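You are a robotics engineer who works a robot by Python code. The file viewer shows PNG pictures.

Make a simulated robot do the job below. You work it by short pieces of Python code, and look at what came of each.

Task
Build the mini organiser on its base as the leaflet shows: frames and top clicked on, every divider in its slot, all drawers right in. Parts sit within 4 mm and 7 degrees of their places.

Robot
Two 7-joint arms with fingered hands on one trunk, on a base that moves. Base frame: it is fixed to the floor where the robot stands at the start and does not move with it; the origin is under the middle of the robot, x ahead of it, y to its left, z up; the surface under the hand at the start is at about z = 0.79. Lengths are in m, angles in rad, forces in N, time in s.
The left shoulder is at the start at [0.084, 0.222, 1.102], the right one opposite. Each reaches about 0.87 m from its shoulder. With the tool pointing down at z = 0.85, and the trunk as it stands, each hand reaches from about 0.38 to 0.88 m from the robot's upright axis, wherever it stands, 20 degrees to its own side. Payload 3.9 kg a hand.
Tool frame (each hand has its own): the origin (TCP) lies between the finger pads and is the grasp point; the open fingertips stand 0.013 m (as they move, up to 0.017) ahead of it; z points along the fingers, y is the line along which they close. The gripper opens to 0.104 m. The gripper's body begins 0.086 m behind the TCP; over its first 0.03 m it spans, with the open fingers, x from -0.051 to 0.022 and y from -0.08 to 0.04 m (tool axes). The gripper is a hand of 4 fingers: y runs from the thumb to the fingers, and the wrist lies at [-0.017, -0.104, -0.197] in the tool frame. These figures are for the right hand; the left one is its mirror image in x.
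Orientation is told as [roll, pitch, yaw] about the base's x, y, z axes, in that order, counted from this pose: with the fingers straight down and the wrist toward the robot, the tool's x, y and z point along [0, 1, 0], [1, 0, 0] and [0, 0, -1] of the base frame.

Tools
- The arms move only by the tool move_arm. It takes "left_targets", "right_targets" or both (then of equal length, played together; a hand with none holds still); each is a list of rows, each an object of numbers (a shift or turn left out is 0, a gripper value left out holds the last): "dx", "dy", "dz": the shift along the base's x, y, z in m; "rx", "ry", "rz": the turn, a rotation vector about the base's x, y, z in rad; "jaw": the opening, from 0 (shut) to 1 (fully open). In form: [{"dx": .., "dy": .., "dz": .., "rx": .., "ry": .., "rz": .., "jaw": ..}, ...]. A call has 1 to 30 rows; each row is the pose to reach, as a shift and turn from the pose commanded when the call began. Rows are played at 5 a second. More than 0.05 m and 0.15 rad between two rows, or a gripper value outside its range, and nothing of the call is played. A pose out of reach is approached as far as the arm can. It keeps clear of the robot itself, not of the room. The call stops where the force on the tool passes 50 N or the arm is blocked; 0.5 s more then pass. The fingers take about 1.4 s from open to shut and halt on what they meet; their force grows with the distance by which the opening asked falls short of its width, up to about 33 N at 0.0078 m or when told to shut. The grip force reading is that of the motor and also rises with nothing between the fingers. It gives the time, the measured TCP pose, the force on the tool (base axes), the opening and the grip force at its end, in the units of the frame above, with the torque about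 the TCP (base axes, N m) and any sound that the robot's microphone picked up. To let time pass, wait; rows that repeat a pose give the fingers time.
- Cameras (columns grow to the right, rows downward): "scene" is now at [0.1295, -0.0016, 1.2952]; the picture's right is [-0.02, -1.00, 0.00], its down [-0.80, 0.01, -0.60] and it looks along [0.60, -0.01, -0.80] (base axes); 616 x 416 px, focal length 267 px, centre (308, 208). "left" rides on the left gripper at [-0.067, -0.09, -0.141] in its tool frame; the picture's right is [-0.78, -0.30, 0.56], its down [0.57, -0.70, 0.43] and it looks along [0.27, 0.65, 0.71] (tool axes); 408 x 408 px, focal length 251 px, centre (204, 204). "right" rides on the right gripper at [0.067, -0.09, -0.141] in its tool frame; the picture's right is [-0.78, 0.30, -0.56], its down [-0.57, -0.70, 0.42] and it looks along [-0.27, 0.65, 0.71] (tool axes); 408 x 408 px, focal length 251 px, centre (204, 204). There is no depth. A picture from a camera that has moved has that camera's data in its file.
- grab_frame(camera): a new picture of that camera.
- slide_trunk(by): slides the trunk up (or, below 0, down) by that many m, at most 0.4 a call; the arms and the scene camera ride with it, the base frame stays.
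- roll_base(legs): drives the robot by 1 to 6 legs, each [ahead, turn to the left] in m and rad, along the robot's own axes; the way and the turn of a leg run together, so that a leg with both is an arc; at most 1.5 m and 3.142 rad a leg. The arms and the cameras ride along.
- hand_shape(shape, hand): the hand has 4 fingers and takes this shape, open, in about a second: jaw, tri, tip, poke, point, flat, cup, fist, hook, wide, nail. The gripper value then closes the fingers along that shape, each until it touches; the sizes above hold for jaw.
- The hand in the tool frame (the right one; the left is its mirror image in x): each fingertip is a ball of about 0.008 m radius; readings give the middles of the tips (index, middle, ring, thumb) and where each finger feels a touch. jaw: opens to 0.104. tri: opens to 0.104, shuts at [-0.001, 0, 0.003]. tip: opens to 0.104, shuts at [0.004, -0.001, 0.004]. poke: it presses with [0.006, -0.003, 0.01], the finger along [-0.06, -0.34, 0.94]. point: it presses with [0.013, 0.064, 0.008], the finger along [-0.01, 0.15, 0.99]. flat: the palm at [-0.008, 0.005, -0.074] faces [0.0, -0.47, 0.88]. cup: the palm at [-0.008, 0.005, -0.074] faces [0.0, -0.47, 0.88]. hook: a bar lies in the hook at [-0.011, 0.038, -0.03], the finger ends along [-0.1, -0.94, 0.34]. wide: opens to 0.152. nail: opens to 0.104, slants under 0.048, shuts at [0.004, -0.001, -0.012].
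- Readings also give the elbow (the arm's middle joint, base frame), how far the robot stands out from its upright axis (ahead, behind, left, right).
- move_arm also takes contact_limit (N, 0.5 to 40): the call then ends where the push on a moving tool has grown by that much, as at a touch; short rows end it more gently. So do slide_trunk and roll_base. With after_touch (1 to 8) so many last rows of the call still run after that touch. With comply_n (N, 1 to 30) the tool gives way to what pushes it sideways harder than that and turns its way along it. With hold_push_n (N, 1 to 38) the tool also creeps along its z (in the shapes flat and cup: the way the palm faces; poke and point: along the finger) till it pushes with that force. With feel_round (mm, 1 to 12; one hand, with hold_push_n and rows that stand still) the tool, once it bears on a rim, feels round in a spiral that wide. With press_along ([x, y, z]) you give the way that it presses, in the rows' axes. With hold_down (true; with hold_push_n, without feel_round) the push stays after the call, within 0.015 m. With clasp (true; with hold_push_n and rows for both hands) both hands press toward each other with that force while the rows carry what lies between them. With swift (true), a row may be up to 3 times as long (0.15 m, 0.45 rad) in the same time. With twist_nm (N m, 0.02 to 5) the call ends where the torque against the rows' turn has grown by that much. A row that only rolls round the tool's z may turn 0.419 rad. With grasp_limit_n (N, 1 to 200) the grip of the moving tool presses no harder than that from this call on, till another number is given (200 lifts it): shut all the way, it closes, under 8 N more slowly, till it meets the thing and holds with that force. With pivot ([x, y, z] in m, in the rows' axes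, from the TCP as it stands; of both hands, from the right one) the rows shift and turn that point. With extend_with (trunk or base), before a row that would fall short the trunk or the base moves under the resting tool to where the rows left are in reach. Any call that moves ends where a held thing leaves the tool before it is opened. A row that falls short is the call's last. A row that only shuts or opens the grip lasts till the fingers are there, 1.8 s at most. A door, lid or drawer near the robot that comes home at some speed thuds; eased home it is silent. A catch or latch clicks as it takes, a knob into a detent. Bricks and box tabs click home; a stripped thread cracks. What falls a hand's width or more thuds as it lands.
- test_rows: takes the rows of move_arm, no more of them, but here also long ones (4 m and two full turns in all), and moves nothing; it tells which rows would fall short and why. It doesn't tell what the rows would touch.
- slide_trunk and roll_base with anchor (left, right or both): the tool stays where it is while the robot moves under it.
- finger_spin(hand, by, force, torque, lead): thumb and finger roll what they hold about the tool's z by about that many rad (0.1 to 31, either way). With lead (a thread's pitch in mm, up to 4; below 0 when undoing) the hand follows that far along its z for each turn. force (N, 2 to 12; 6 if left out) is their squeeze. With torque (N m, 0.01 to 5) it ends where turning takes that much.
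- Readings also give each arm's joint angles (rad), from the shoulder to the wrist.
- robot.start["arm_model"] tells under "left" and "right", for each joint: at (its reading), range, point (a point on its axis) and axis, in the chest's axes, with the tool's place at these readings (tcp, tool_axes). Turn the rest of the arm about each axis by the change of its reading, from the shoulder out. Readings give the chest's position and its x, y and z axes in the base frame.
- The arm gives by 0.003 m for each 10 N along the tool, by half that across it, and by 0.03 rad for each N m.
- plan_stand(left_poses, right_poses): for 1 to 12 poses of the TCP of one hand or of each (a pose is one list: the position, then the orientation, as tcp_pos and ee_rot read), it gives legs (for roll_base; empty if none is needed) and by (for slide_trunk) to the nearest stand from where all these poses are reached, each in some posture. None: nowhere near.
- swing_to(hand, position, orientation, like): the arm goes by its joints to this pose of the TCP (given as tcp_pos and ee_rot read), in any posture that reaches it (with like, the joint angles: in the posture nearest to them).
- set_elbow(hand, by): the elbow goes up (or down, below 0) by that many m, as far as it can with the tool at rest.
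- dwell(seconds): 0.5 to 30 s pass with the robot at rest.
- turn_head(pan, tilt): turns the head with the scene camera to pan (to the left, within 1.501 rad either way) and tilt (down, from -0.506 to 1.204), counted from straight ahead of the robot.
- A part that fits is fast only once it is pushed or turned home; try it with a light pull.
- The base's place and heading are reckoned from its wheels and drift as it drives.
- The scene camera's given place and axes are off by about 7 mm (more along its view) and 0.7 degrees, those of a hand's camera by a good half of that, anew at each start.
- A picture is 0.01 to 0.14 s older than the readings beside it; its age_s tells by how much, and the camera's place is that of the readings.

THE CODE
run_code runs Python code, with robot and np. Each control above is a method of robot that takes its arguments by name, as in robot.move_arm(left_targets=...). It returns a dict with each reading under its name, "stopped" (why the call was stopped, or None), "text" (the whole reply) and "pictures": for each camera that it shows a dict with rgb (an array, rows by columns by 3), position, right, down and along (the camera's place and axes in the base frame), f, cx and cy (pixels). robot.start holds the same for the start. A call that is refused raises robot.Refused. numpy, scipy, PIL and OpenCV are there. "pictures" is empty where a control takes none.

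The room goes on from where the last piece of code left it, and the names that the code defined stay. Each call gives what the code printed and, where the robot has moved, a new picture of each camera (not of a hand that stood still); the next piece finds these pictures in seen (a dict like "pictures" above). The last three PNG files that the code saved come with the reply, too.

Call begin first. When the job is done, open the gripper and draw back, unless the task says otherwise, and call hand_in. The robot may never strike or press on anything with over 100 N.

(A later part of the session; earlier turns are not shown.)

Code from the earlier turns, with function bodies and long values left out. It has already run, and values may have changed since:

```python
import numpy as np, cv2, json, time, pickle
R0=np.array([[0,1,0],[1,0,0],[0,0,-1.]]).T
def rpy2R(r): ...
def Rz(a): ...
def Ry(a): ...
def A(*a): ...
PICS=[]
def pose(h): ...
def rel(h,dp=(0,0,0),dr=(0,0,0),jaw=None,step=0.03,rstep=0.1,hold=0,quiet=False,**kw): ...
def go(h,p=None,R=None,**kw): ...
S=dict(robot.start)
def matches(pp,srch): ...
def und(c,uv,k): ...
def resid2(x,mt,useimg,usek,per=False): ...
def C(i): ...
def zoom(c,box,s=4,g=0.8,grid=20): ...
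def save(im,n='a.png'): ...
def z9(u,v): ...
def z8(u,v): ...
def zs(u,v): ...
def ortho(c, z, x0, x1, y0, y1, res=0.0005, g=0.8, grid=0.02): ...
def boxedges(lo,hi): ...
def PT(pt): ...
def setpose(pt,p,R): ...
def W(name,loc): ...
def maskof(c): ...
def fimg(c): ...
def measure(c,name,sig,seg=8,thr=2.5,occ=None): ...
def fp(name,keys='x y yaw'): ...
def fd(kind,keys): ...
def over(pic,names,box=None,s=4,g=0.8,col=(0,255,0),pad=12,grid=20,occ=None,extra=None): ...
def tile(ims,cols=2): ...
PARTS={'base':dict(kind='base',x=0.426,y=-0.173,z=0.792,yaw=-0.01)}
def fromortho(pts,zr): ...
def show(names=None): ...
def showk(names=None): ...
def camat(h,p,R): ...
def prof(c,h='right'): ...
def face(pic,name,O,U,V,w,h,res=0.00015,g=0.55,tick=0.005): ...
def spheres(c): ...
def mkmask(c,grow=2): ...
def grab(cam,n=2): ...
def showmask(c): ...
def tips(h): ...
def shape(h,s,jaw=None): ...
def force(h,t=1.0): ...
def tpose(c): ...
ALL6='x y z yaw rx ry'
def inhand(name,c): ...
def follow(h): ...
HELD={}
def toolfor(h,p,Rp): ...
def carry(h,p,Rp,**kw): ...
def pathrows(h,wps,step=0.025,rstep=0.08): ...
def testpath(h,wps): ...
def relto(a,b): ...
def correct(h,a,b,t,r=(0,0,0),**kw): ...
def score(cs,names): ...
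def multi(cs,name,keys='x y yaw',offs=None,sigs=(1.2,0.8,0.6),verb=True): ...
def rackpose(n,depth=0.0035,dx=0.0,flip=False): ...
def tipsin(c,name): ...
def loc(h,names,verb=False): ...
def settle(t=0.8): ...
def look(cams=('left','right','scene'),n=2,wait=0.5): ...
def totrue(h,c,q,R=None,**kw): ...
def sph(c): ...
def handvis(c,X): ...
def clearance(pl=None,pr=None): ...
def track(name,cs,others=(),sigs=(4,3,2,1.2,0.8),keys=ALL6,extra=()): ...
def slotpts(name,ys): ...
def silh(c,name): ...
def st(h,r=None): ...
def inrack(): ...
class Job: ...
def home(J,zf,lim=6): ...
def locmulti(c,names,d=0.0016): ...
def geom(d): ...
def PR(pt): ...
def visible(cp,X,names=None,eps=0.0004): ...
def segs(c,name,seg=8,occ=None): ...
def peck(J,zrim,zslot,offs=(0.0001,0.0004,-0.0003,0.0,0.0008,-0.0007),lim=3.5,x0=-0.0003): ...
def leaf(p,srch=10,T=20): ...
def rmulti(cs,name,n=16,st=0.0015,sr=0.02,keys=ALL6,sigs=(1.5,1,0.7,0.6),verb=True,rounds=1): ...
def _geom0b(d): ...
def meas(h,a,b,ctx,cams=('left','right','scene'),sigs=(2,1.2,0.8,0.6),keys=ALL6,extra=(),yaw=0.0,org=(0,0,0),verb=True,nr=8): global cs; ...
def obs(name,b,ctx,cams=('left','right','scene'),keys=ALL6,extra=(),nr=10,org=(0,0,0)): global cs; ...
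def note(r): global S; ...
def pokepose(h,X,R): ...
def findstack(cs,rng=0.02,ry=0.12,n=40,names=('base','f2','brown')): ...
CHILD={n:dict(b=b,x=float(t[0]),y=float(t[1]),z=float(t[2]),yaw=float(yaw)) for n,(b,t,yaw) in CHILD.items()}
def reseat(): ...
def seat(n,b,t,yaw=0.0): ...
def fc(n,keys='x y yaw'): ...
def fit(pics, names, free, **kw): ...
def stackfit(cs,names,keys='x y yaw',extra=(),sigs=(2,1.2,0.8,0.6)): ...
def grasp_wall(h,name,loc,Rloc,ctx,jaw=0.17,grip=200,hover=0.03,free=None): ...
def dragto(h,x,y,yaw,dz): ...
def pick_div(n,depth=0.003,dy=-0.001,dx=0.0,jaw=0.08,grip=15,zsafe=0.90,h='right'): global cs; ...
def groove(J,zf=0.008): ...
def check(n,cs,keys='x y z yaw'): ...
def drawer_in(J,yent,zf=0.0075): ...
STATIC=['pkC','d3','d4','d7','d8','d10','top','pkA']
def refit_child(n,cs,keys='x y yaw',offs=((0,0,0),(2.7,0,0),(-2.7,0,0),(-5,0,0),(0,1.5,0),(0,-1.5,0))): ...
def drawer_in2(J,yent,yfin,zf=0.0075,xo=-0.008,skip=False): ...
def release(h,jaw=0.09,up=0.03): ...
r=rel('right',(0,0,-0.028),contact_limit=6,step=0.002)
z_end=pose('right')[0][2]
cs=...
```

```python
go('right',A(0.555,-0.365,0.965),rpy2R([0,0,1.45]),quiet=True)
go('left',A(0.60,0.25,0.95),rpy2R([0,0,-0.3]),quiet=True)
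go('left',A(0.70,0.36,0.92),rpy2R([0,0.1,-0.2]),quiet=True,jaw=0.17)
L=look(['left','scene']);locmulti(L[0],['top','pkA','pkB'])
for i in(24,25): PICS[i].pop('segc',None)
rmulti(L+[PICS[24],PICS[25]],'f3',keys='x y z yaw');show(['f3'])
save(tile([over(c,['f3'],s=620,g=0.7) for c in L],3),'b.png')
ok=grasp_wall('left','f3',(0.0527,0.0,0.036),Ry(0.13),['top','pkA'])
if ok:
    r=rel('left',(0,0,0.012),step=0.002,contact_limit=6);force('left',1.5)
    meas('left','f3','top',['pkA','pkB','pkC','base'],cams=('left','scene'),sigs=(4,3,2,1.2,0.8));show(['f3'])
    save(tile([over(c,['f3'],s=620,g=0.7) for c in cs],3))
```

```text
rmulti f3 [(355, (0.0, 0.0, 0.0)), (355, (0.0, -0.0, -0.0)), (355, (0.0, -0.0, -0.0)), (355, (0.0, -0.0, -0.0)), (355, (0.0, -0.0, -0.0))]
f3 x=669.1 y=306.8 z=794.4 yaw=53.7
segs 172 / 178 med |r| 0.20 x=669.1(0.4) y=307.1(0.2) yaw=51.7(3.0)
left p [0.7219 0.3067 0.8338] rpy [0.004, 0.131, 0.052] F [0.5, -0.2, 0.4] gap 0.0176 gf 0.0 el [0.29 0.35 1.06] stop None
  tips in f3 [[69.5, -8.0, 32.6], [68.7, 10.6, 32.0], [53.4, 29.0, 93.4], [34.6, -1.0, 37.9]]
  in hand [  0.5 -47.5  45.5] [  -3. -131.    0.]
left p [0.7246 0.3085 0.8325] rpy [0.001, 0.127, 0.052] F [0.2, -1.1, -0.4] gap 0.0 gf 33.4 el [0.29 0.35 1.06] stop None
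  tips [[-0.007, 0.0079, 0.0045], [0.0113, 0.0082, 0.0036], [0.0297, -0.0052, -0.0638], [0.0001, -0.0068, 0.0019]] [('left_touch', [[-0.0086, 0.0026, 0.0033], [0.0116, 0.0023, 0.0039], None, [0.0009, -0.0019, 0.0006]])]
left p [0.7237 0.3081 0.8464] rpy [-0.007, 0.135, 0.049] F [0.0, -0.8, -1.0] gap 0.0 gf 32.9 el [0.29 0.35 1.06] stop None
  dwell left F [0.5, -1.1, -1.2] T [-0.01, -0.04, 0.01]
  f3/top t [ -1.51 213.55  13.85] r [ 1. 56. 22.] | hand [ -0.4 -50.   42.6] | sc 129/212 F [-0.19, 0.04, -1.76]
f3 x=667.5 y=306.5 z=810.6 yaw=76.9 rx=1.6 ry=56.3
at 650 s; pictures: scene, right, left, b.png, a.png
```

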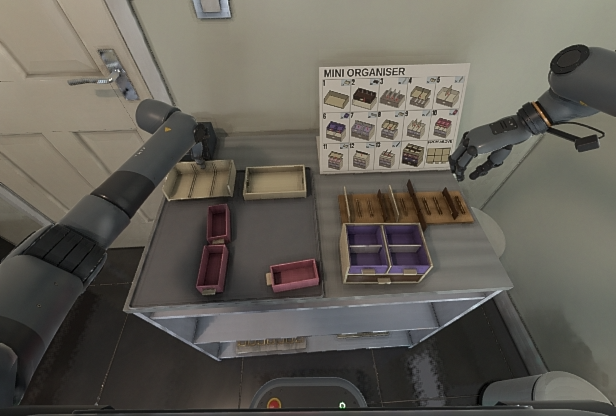

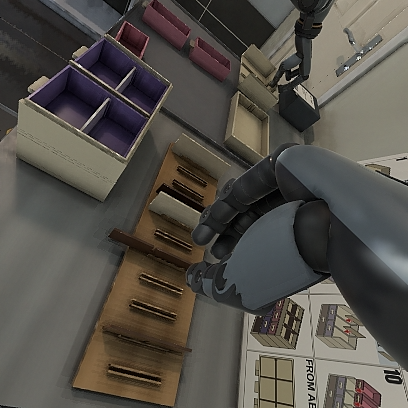

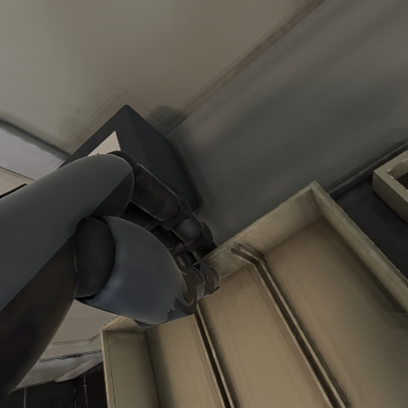

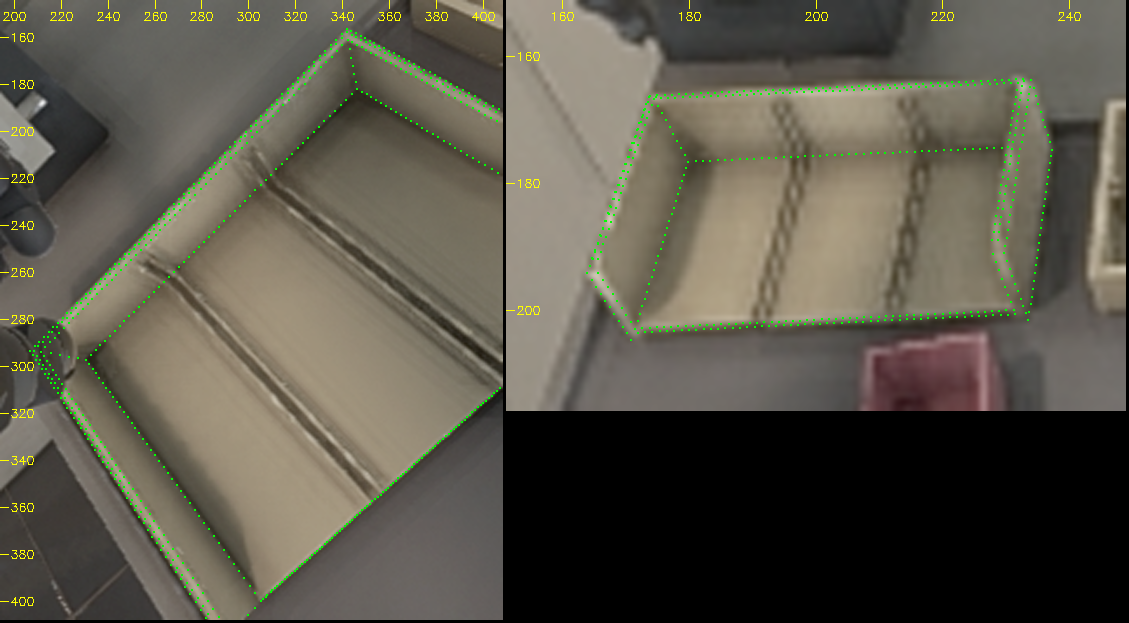

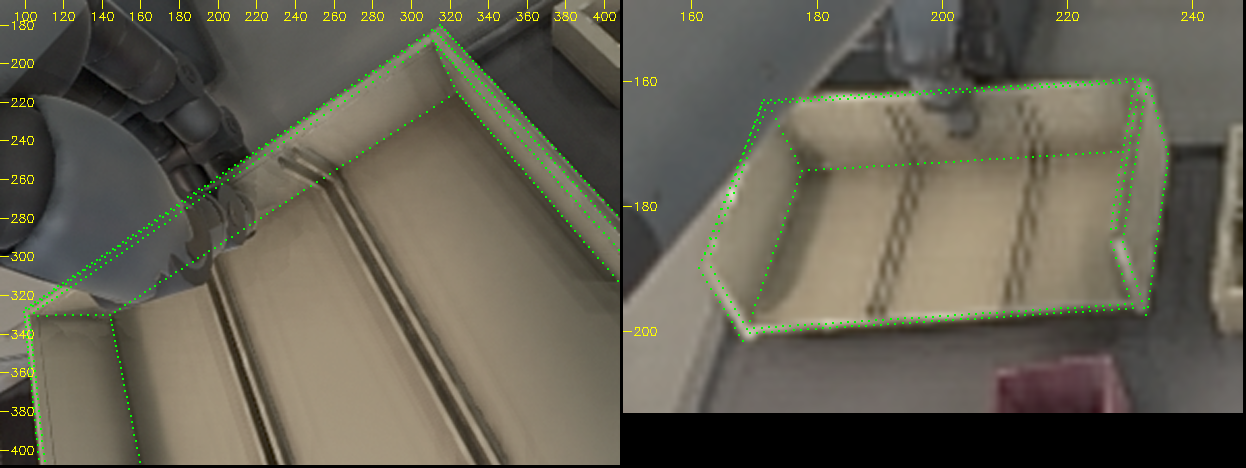

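```python
r=rel('left',(-0.003,0,0.04),step=0.005,contact_limit=5);r=rel('left',(-0.02,0,0.07),step=0.015,quiet=True);follow('left')
ctx=['base','puA','puB','d9','d3','d8']+STATIC
J=Job('left','f3','f2',(0,0,0),0.0,ctx,())
Rf=PR(PARTS['f2'])
way=[(A(0.56,0.12,0.925),Rz(0.0)),(A(0.46,-0.10,0.925),Rz(0.0))]
wps=[toolfor('left',*w) for w in way]+[toolfor('left',W('f2',(0,0,0.08)),Rf),toolfor('left',W('f2',(0,0,0.046)),Rf)]
if testpath('left',wps):
    go('right',A(0.555,-0.365,0.955),rpy2R([0,0,1.45]),quiet=True)
    for w in way:
        r=carry('left',*w)
        if r['stopped']: break
    else:
        J.carry((0,0,0.078));J.m(sigs=(4,3,2,1.2,0.8),nr=16);J.to((0,0,0.062));J.m(nr=16);J.show(both=True,n=3,size=620,g=0.7,pad=10)
```

```text
left p [0.7195 0.3067 0.8866] rpy [-0.005, 0.134, 0.05] F [-0.8, 0.1, -1.7] gap 0.0001 gf 33.0 el [0.29 0.36 1.07] stop None
12 every row is in reach
left p [0.614  0.1186 0.9619] rpy [-0.004, 0.08, -0.018] F [-0.2, -0.1, -0.8] gap 0.0001 gf 33.2 el [0.27 0.34 1.03] stop None
left p [ 0.5122 -0.1015  0.9636] rpy [-0.002, 0.08, -0.026] F [-0.8, 0.1, -1.4] gap 0.0001 gf 32.8 el [0.32 0.22 1.04] stop None
left p [ 0.4762 -0.177   0.9519] rpy [-0.002, 0.08, -0.026] F [0.0, 0.3, -1.2] gap 0.0001 gf 33.1 el [0.35 0.19 1.1 ] stop None
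  f3/f2 t [-1.8  -0.18 78.43] r [-6. 15. 11.] | hand [ -1.5 -51.6  42.3] | sc 192/328 F [-0.21, 0.32, -1.41]
  f3/f2 t [ 1.25  0.5  61.44] r [-7. -5.  0.] | hand [ -1.5 -51.5  42.1] | sc 200/329 F [0.26, 0.23, -1.92]
at 664 s; pictures: scene, right, left, a.png
```

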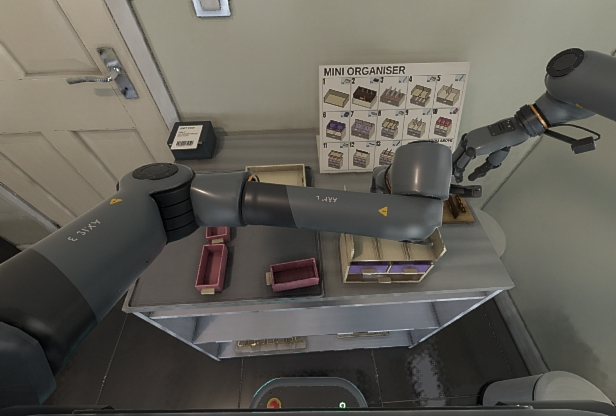

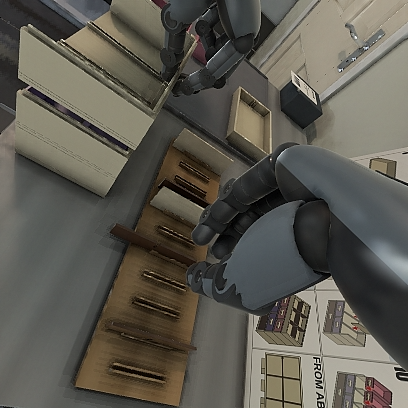

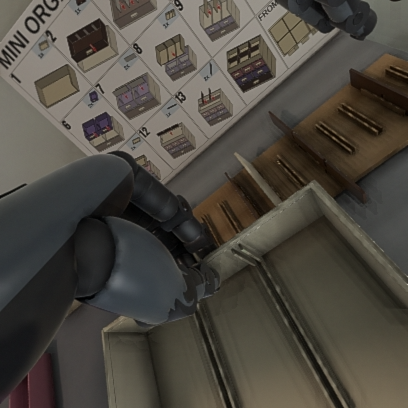

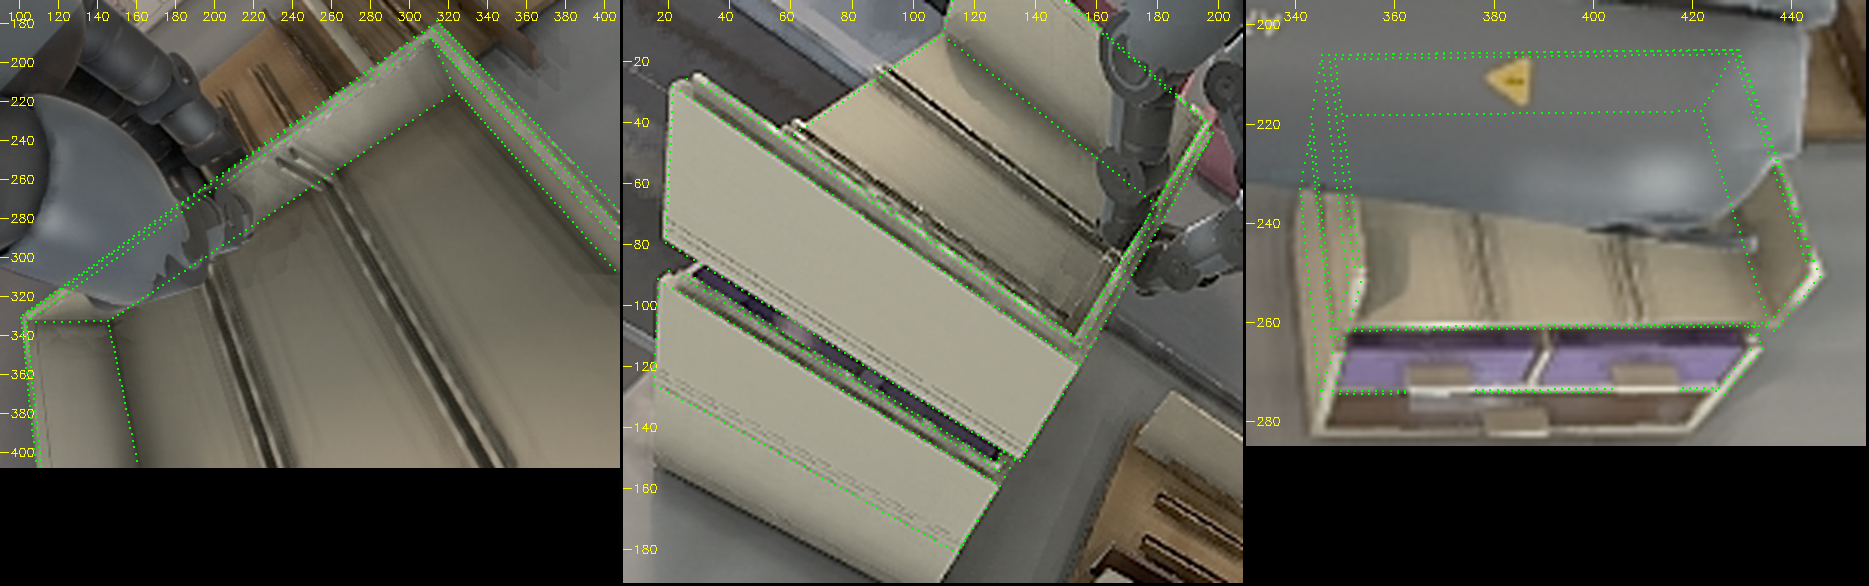

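```python
def frame_on(J,zs,tries=((0,0),(0,0.0005),(0,-0.0005),(0.0006,0),(-0.0006,0))):
    for ox,oy in tries:
        for k in range(3):
            J.to((ox,oy,zs+0.0055));t,r=J.m(nr=12)
            if abs(t[0]-ox)<0.0006 and abs(t[1]-oy)<0.0006 and np.abs(r).max()<0.008: break
        res=rel(J.h,(0,0,zs-0.004-t[2]),contact_limit=4,step=0.001,quiet=True);t,r=J.m(nr=12)
        if t[2]+0.09*abs(r[0])+0.055*abs(r[1])<zs+0.0018: return True
        rel(J.h,(0,0,0.004),quiet=True);J.m()
    return False
ok=frame_on(J,0.0473,((0,0),(0,0.0005)));print(ok)
save(tile([zoom(cs[1],(5,20,205,200),4.5,0.8,10),zoom(cs[2],(330,235,455,290),7,0.8,10)],3),'b.png')
```

```text
f3/f2 t [-0.91 -0.5  53.21] r [2. 7. 2.] | hand [ -1.6 -51.9  42. ] | sc 191/324 F [-0.04, -0.08, -1.36]
  f3/f2 t [ 0.87  0.87 52.07] r [ 3. -4. -4.] | hand [ -1.6 -51.7  42.2] | sc 198/324 F [-0.49, 0.06, -1.43]
  f3/f2 t [-0.02  0.12 53.07] r [-12.  -5. -13.] | hand [ -1.6 -51.5  42.2] | sc 199/325 F [0.08, 0.27, -1.56]
left p [ 0.4772 -0.1796  0.9219] rpy [0.0, 0.066, -0.042] F [0.8, 0.2, -1.5] gap 0.0001 gf 33.0 el [0.35 0.19 1.11] stop stopped in row 10 (left hand): the force on the tool changed by as much as 
  f3/f2 t [-0.35  0.9  47.42] r [16. -1. -3.] | hand [ -0.6 -52.   40.9] | sc 195/301 F [0.7, 0.98, -0.76]
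True
at 671 s; pictures: scene, left, b.png
```

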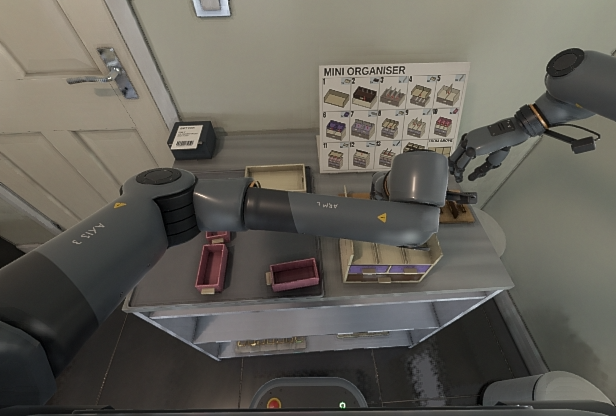

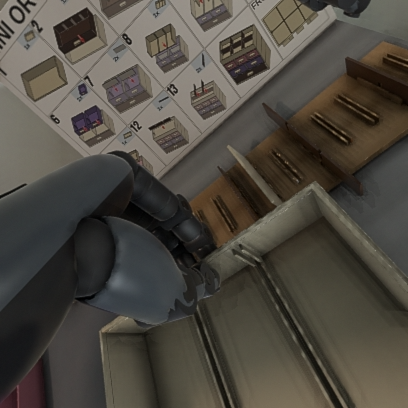

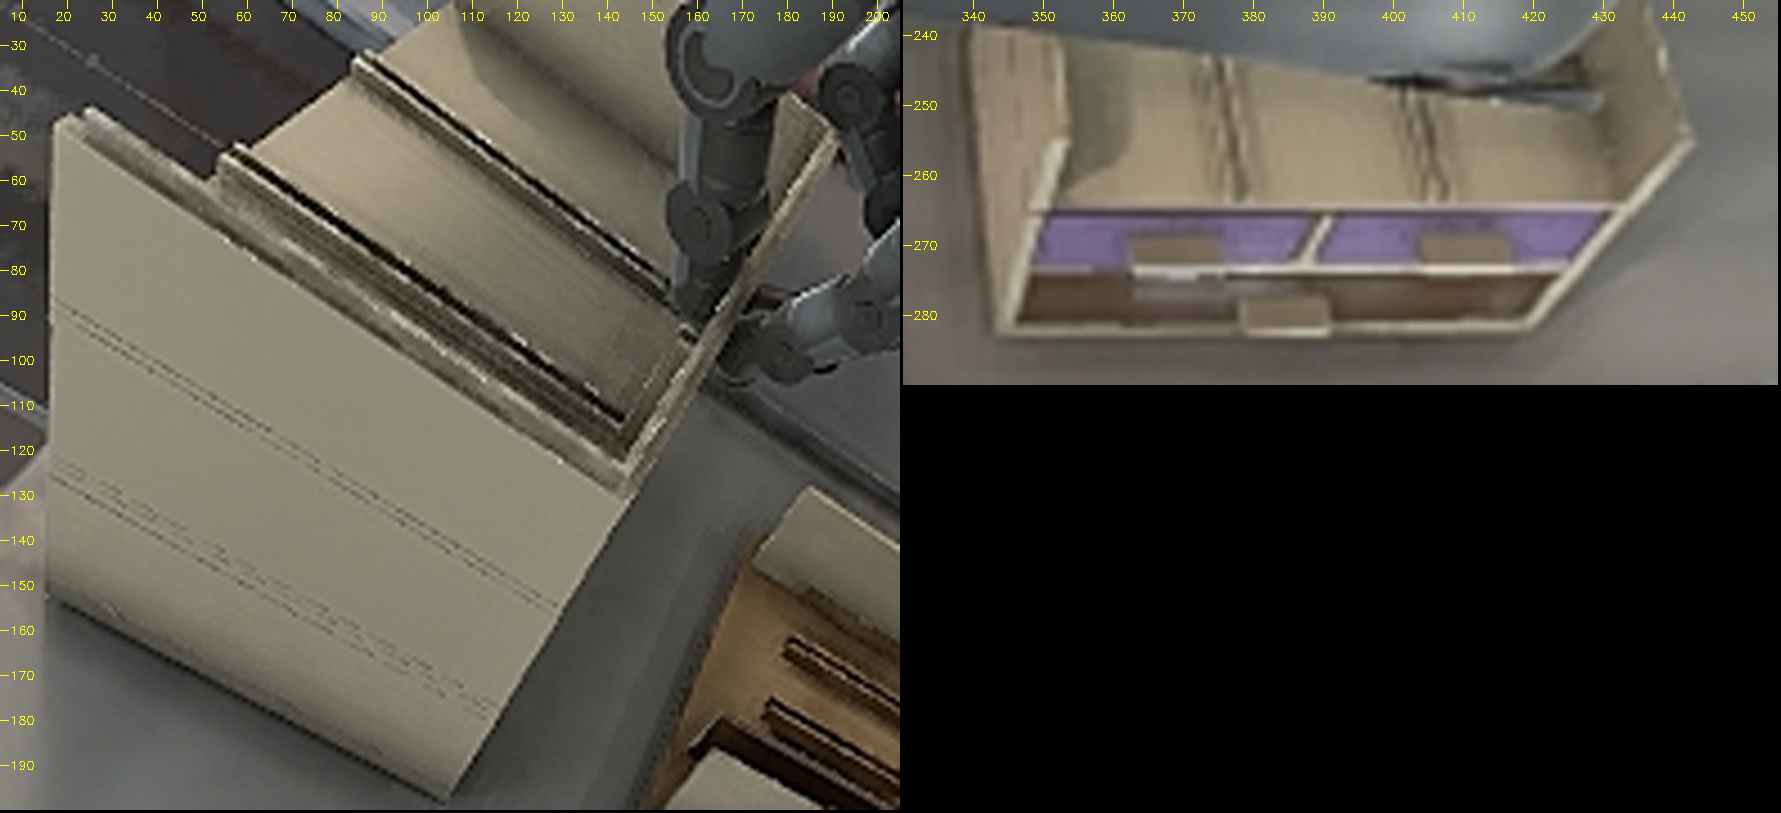

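```python
import inspect
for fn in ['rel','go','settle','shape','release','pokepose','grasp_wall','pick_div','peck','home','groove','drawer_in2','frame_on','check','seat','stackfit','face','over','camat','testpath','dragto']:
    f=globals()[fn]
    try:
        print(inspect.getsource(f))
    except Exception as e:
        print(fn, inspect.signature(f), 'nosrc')
print(pose('left'),pose('right'))
```

```text
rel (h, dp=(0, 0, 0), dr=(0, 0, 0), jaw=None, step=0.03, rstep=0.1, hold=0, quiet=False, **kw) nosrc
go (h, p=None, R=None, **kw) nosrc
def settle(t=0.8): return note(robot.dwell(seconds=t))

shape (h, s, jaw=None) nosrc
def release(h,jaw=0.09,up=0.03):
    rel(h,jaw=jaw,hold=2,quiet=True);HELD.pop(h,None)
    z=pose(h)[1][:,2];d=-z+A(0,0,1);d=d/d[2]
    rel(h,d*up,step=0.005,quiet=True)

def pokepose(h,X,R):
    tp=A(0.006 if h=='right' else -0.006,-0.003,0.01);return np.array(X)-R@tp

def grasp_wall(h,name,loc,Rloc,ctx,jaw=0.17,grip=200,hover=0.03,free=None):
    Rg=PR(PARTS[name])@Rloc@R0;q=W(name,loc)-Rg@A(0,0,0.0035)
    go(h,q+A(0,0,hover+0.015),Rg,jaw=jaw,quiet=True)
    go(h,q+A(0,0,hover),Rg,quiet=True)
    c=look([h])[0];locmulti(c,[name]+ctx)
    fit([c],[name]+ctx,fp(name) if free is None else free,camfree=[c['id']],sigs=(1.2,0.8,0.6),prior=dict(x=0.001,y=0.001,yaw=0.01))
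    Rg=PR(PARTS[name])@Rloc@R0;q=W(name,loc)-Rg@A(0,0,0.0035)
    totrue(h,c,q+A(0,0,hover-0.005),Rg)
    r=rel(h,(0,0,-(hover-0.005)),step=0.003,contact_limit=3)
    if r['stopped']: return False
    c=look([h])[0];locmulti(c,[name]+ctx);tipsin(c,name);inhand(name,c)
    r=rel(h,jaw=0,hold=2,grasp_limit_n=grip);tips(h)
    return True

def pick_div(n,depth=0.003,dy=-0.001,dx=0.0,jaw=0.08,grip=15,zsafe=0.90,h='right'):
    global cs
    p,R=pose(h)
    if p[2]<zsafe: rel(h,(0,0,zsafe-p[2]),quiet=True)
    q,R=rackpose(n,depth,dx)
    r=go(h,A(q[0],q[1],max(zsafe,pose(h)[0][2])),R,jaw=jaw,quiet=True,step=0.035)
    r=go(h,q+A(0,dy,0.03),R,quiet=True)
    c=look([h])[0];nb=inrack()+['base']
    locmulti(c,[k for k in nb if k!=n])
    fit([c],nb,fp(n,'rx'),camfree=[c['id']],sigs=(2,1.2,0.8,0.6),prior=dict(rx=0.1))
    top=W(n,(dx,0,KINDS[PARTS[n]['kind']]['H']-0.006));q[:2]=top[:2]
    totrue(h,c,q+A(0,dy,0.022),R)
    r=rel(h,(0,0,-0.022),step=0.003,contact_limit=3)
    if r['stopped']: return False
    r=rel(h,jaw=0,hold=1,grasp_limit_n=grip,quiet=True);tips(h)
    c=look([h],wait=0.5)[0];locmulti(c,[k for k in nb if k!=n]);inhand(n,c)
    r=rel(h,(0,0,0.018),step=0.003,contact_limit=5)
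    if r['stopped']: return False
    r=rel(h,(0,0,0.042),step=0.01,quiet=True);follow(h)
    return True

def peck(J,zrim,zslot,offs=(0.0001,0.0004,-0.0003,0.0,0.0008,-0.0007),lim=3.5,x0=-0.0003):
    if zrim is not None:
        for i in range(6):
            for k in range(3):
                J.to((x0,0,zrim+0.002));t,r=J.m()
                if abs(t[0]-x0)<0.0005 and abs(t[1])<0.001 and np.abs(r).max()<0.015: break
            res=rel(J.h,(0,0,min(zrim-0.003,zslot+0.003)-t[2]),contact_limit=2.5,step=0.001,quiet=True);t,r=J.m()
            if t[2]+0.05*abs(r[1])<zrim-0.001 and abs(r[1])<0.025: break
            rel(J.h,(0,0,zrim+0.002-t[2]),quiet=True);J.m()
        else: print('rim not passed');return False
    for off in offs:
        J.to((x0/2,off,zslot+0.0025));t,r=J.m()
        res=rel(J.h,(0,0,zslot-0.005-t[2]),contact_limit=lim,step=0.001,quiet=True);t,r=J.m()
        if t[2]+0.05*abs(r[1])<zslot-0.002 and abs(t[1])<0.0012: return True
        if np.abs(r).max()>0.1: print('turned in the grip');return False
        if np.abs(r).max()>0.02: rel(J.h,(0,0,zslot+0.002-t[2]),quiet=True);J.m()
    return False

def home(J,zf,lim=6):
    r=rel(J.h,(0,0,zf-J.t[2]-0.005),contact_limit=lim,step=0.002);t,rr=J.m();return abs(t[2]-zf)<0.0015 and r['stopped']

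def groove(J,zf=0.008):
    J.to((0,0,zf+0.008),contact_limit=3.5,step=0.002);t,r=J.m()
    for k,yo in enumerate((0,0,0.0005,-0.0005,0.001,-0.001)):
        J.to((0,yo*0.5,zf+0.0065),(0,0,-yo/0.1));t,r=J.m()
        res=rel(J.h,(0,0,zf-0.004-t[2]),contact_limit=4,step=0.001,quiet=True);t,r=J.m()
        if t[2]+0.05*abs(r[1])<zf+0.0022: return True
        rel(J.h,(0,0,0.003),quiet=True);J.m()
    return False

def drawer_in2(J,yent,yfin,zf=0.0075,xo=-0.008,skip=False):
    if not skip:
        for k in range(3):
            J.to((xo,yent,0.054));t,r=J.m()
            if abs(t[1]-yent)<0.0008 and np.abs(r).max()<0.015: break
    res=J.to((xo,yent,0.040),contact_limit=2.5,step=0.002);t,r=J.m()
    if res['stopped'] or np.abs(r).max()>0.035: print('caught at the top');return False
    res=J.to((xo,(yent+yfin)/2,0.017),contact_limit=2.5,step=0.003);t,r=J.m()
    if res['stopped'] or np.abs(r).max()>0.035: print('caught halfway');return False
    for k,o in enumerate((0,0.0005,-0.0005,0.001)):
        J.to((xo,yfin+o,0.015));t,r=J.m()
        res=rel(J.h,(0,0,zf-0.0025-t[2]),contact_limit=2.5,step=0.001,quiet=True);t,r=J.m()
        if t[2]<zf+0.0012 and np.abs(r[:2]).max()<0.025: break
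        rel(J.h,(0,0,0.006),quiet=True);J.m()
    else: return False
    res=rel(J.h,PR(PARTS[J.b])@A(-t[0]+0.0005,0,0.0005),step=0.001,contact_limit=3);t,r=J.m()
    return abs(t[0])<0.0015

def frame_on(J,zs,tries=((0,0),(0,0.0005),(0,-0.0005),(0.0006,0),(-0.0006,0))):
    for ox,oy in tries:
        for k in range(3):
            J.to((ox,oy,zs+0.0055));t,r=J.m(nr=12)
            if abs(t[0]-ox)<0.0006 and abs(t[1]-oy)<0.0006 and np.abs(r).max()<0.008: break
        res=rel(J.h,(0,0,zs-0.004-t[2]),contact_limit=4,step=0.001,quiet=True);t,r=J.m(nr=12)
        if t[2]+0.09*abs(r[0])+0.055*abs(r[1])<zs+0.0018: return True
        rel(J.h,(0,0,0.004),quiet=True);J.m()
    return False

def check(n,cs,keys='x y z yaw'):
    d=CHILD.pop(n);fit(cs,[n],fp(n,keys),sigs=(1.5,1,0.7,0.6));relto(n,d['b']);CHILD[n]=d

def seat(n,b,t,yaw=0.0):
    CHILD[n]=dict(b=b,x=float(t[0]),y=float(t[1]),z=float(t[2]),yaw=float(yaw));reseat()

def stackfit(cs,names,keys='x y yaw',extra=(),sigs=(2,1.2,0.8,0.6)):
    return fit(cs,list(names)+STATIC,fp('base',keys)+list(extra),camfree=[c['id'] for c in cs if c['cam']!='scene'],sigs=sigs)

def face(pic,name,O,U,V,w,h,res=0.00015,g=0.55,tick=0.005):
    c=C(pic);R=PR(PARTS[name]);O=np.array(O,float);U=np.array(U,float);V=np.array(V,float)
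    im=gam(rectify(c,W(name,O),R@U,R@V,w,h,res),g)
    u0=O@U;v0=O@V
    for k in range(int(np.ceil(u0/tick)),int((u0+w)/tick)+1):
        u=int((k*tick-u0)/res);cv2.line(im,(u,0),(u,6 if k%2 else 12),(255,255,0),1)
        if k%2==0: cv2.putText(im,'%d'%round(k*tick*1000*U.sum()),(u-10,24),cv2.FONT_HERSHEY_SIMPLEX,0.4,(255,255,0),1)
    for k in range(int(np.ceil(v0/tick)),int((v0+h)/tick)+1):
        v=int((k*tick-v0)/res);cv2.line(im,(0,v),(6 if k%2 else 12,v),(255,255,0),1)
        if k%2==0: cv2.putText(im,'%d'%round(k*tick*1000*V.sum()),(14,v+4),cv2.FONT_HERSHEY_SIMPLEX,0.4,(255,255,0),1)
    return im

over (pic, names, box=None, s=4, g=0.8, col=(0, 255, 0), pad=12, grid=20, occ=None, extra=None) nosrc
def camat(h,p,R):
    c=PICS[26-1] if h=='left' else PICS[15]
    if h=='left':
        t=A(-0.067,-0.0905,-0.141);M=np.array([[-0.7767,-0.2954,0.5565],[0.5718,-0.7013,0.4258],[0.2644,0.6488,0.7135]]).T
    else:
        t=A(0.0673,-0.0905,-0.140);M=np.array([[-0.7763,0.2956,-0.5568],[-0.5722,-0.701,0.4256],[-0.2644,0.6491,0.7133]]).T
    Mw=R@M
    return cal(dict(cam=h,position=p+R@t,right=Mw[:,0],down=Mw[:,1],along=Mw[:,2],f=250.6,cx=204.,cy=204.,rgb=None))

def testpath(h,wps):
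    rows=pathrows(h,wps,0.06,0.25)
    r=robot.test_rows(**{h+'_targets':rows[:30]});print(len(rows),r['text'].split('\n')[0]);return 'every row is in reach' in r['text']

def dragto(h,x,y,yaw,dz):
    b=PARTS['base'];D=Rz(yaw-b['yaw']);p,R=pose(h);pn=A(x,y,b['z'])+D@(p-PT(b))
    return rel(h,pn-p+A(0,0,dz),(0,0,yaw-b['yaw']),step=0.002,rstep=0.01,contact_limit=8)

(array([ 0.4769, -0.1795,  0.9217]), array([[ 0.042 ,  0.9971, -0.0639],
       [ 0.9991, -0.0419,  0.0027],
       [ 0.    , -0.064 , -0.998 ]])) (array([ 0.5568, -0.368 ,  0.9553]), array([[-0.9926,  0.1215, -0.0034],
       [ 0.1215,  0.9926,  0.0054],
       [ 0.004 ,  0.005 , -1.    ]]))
at 671 s; pictures: none, as the robot has not moved
```

```python
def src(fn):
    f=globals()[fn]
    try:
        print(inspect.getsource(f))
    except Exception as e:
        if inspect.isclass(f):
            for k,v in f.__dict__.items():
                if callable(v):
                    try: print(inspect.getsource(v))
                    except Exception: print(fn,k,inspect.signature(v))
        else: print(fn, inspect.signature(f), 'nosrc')
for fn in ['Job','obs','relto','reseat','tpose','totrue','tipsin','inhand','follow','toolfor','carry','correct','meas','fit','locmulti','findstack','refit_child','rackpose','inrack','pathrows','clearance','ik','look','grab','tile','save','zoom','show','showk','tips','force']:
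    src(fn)
```

```text
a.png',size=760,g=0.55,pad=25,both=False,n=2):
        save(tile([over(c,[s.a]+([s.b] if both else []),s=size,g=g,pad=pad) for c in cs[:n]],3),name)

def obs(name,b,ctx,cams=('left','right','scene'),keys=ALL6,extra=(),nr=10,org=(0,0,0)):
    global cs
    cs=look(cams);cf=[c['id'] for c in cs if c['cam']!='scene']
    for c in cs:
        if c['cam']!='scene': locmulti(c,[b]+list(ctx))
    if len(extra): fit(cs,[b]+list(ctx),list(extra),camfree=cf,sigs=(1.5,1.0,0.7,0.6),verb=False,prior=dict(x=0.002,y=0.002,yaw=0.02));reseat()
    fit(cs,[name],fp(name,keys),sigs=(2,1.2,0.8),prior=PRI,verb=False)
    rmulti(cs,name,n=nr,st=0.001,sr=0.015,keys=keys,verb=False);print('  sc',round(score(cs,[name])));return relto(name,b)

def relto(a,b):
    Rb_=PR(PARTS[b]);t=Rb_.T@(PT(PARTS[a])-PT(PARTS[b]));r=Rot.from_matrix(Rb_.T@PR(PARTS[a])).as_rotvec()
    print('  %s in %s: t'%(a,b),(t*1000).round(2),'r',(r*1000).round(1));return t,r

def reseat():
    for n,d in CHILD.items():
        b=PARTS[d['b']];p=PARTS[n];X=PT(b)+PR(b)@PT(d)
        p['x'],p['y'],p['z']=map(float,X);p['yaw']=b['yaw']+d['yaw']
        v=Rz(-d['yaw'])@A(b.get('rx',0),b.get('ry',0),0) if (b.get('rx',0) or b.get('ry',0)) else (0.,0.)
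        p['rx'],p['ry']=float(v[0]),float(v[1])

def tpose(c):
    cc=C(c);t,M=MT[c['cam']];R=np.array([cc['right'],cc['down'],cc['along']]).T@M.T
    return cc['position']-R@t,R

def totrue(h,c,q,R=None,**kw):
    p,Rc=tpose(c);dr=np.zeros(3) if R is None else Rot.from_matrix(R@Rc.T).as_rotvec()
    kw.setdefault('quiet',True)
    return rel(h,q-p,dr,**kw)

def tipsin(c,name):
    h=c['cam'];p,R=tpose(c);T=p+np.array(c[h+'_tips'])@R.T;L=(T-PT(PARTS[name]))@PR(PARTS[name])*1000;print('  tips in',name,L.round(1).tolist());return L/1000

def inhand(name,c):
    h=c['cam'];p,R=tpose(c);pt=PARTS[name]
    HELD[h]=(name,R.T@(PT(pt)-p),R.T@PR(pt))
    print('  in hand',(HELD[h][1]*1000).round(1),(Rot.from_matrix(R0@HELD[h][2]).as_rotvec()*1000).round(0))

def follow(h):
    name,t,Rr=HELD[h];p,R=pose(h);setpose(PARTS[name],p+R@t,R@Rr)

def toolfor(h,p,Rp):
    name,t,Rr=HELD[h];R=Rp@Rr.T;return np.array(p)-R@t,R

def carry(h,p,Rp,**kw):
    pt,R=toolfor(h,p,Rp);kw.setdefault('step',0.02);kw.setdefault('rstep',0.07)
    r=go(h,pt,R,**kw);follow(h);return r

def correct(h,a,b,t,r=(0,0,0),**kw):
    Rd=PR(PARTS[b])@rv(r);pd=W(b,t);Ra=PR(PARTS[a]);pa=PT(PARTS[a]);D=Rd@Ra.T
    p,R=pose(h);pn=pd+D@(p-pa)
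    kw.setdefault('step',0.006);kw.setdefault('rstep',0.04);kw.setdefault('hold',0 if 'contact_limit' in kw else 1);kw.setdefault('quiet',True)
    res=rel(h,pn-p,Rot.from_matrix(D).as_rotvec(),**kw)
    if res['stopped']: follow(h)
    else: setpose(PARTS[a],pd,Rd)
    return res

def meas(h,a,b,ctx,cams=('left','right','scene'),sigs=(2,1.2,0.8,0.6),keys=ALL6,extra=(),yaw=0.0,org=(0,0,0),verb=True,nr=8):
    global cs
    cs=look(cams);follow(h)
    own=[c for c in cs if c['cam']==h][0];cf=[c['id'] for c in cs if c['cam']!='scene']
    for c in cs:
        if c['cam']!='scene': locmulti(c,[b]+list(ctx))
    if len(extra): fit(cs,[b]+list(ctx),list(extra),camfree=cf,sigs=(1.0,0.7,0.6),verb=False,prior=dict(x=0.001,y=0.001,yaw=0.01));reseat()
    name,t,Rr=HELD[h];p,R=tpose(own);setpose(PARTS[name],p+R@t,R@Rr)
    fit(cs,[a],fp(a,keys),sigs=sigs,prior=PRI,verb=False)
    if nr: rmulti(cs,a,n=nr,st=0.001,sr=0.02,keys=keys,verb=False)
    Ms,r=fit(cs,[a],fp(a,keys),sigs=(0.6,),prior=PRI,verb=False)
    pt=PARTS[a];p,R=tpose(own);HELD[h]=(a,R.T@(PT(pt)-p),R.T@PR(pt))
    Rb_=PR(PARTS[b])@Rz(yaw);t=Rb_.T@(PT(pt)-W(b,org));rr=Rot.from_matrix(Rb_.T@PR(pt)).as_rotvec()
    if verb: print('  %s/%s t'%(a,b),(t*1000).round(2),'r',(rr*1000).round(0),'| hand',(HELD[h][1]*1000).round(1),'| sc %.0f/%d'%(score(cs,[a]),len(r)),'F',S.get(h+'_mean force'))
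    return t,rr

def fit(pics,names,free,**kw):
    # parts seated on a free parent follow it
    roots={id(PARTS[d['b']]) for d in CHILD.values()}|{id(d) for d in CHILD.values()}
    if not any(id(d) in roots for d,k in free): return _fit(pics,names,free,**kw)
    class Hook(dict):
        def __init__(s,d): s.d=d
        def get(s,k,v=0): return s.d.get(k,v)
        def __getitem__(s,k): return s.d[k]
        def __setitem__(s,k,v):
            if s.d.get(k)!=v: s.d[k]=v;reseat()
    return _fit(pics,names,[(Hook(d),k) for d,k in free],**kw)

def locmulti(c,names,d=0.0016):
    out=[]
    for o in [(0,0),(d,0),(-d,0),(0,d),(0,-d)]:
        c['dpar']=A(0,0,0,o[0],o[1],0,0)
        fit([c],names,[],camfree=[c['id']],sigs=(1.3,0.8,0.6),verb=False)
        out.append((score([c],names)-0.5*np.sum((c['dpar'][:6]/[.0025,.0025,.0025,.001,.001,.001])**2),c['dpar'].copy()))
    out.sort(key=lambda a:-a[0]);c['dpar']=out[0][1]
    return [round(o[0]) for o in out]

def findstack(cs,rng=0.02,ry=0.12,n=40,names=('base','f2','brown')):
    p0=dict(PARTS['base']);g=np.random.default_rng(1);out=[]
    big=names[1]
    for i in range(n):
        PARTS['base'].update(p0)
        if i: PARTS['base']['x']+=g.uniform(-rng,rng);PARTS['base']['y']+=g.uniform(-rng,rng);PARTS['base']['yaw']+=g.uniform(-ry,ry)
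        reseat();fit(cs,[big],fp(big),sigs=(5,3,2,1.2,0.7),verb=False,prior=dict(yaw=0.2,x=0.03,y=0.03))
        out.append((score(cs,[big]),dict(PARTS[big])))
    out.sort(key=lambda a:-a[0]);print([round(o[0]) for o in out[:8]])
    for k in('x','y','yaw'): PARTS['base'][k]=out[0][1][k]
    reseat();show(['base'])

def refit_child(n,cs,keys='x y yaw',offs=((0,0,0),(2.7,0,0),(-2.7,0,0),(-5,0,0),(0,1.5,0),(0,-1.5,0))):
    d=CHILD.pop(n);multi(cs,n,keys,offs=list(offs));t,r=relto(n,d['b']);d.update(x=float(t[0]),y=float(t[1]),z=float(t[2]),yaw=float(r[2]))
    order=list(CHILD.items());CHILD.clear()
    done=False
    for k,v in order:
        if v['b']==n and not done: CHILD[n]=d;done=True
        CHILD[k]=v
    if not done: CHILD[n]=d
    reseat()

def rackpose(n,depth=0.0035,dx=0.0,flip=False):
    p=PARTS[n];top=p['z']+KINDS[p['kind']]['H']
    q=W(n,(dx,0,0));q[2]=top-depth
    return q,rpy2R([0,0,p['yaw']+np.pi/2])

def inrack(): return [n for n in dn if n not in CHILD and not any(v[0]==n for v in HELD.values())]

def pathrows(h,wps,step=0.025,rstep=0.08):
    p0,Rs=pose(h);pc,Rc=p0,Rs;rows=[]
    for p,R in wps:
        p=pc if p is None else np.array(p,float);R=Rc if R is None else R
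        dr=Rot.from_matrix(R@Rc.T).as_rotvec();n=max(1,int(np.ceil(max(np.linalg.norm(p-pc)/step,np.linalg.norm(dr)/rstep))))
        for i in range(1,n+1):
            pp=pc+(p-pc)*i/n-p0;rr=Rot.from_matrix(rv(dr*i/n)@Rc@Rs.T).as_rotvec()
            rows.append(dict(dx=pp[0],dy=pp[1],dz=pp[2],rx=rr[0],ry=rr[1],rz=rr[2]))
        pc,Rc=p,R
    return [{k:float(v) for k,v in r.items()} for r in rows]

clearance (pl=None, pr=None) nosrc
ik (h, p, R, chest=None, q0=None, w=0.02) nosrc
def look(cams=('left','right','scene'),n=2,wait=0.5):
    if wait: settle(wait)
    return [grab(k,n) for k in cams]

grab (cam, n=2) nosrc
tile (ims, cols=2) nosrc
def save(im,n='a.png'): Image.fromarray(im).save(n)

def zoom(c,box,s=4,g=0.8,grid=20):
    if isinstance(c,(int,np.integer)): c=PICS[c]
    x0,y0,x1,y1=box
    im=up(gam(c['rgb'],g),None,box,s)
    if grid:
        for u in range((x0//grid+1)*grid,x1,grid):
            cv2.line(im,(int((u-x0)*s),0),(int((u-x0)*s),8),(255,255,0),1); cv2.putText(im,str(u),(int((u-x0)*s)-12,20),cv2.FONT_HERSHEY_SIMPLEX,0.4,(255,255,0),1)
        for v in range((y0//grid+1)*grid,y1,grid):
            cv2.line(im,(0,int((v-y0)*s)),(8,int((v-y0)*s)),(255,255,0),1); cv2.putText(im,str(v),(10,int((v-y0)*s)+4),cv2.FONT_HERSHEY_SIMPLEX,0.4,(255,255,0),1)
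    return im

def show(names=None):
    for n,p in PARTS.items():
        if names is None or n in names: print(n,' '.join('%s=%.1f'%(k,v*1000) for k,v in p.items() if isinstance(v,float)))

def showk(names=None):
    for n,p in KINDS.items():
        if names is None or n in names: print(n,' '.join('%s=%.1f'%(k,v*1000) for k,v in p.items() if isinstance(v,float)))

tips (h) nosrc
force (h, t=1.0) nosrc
at 671 s; pictures: none, as the robot has not moved
```

```python
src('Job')
print(J.__dict__.keys(),J.ctx)
rel('left',jaw=0.16,hold=3);HELD.pop('left',None)
rel('left',(0,0,0.012),step=0.003,contact_limit=4)
rel('left',(0,0,0.03),step=0.01)
obs('f3','f2',['base','brown']+STATIC)
save(tile([over(c,['f3'],s=700,g=0.55,pad=25) for c in cs],3))
```

```text
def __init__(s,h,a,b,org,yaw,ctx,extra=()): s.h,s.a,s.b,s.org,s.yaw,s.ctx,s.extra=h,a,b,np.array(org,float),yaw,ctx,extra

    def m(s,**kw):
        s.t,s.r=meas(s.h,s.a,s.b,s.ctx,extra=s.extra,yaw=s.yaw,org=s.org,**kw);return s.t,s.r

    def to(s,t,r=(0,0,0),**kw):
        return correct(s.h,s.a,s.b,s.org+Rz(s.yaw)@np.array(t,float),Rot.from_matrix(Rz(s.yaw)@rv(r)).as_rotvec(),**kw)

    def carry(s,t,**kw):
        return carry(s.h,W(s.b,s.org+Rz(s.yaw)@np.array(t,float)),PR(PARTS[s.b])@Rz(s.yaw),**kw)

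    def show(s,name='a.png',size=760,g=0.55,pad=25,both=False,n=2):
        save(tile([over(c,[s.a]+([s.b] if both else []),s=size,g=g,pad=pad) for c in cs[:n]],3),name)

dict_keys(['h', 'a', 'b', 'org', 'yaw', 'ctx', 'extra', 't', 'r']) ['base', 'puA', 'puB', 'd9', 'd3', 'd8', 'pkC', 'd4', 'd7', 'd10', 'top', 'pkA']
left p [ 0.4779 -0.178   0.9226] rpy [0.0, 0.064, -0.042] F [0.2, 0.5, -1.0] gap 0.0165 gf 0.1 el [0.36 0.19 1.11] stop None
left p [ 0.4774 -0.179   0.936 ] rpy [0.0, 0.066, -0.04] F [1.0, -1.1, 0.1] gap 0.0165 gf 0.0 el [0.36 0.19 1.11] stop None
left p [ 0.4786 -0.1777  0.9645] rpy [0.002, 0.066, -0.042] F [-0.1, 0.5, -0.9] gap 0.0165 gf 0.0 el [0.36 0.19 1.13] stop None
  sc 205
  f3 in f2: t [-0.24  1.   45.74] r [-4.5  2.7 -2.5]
at 676 s; pictures: scene, left
```

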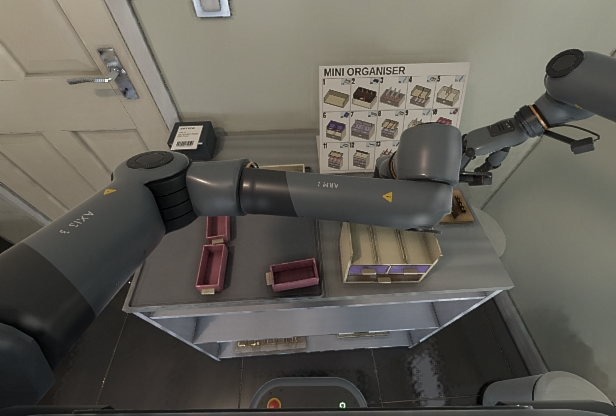

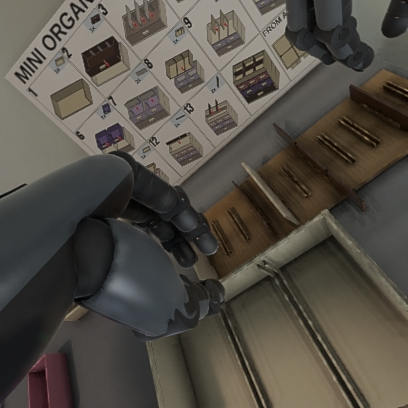

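```python
import os
print(os.getcwd(),os.listdir('.'))
im=tile([over(c,['f3'],s=700,g=0.55,pad=25) for c in cs],3);print(im.shape)
save(im,'b.png')
```

```text
/workdir/runs/start0 ['now.json', '.link', 'lib3.py', '.new', 'a.png', 'lib4.py', '.mark', 'c.png', '.shown', 'lib6.py', 'lib0.py', 'lib2.py', 'printed.txt', 'lib5.py', 'pics', 'lib1.py', 'b.png']
(602, 2109, 3)
at 676 s; pictures: none, as the robot has not moved
```

View /workdir/runs/start0/b.png

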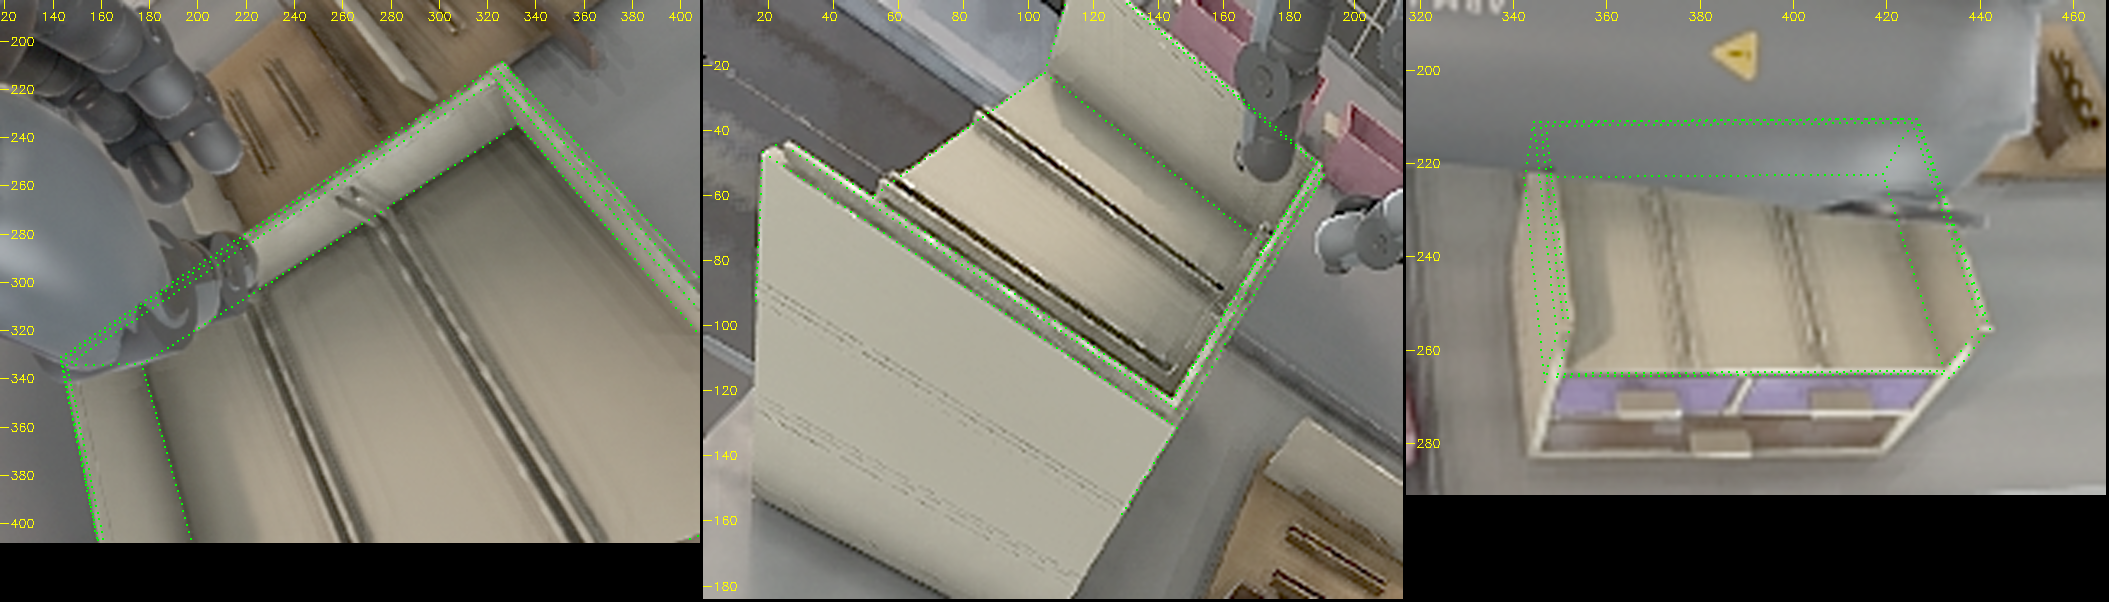

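```python
rel('left',(0,0,0.03),quiet=True)
shape('left','poke')
R=Rz(-1.0)@Ry(-0.3)@R0
X=W('f3',(0.0,0.0,0.0072));p=pokepose('left',X,R)
print(p,clearance())
if testpath('left',[(p+A(0,0,0.09),R),(p+A(0,0,0.03),R),(p,R)]):
    go('left',p+A(0,0,0.09),R);go('left',p+A(0,0,0.03),R,step=0.01,contact_limit=4)
    tips('left')
    obs('f3','f2',['base','brown']+STATIC)
    tipsin(cs[0],'f3')
    save(tile([over(c,['f3'],s=700,g=0.55,pad=25) for c in cs[:2]],2),'n1.png')
```

```text
[ 0.4287 -0.172   0.9001] 0.1336067826796934
7 every row is in reach
left p [ 0.4286 -0.1719  0.988 ] rpy [0.001, -0.298, -0.993] F [-0.6, -0.2, -0.2] gap 0.0003 gf 0.1 el [0.35 0.32 1.13] stop None
left p [ 0.4296 -0.1725  0.9323] rpy [-0.001, -0.298, -0.998] F [-0.8, 1.1, -0.3] gap 0.0003 gf 0.1 el [0.33 0.32 1.1 ] stop None
  tips [[-0.0062, -0.0002, 0.0034], [0.0115, -0.0034, -0.0452], [0.0303, -0.0069, -0.054], [-0.0065, -0.0041, -0.0397]] []
  sc 188
  f3 in f2: t [-1.    2.59 45.24] r [-12.5   2.3  -7.5]
  tips in f3 [[1.0, -3.7, 46.5], [6.3, 19.9, 92.4], [18.8, 35.0, 100.0], [-8.2, 9.3, 86.8]]
at 684 s; pictures: scene, left, n1.png
```

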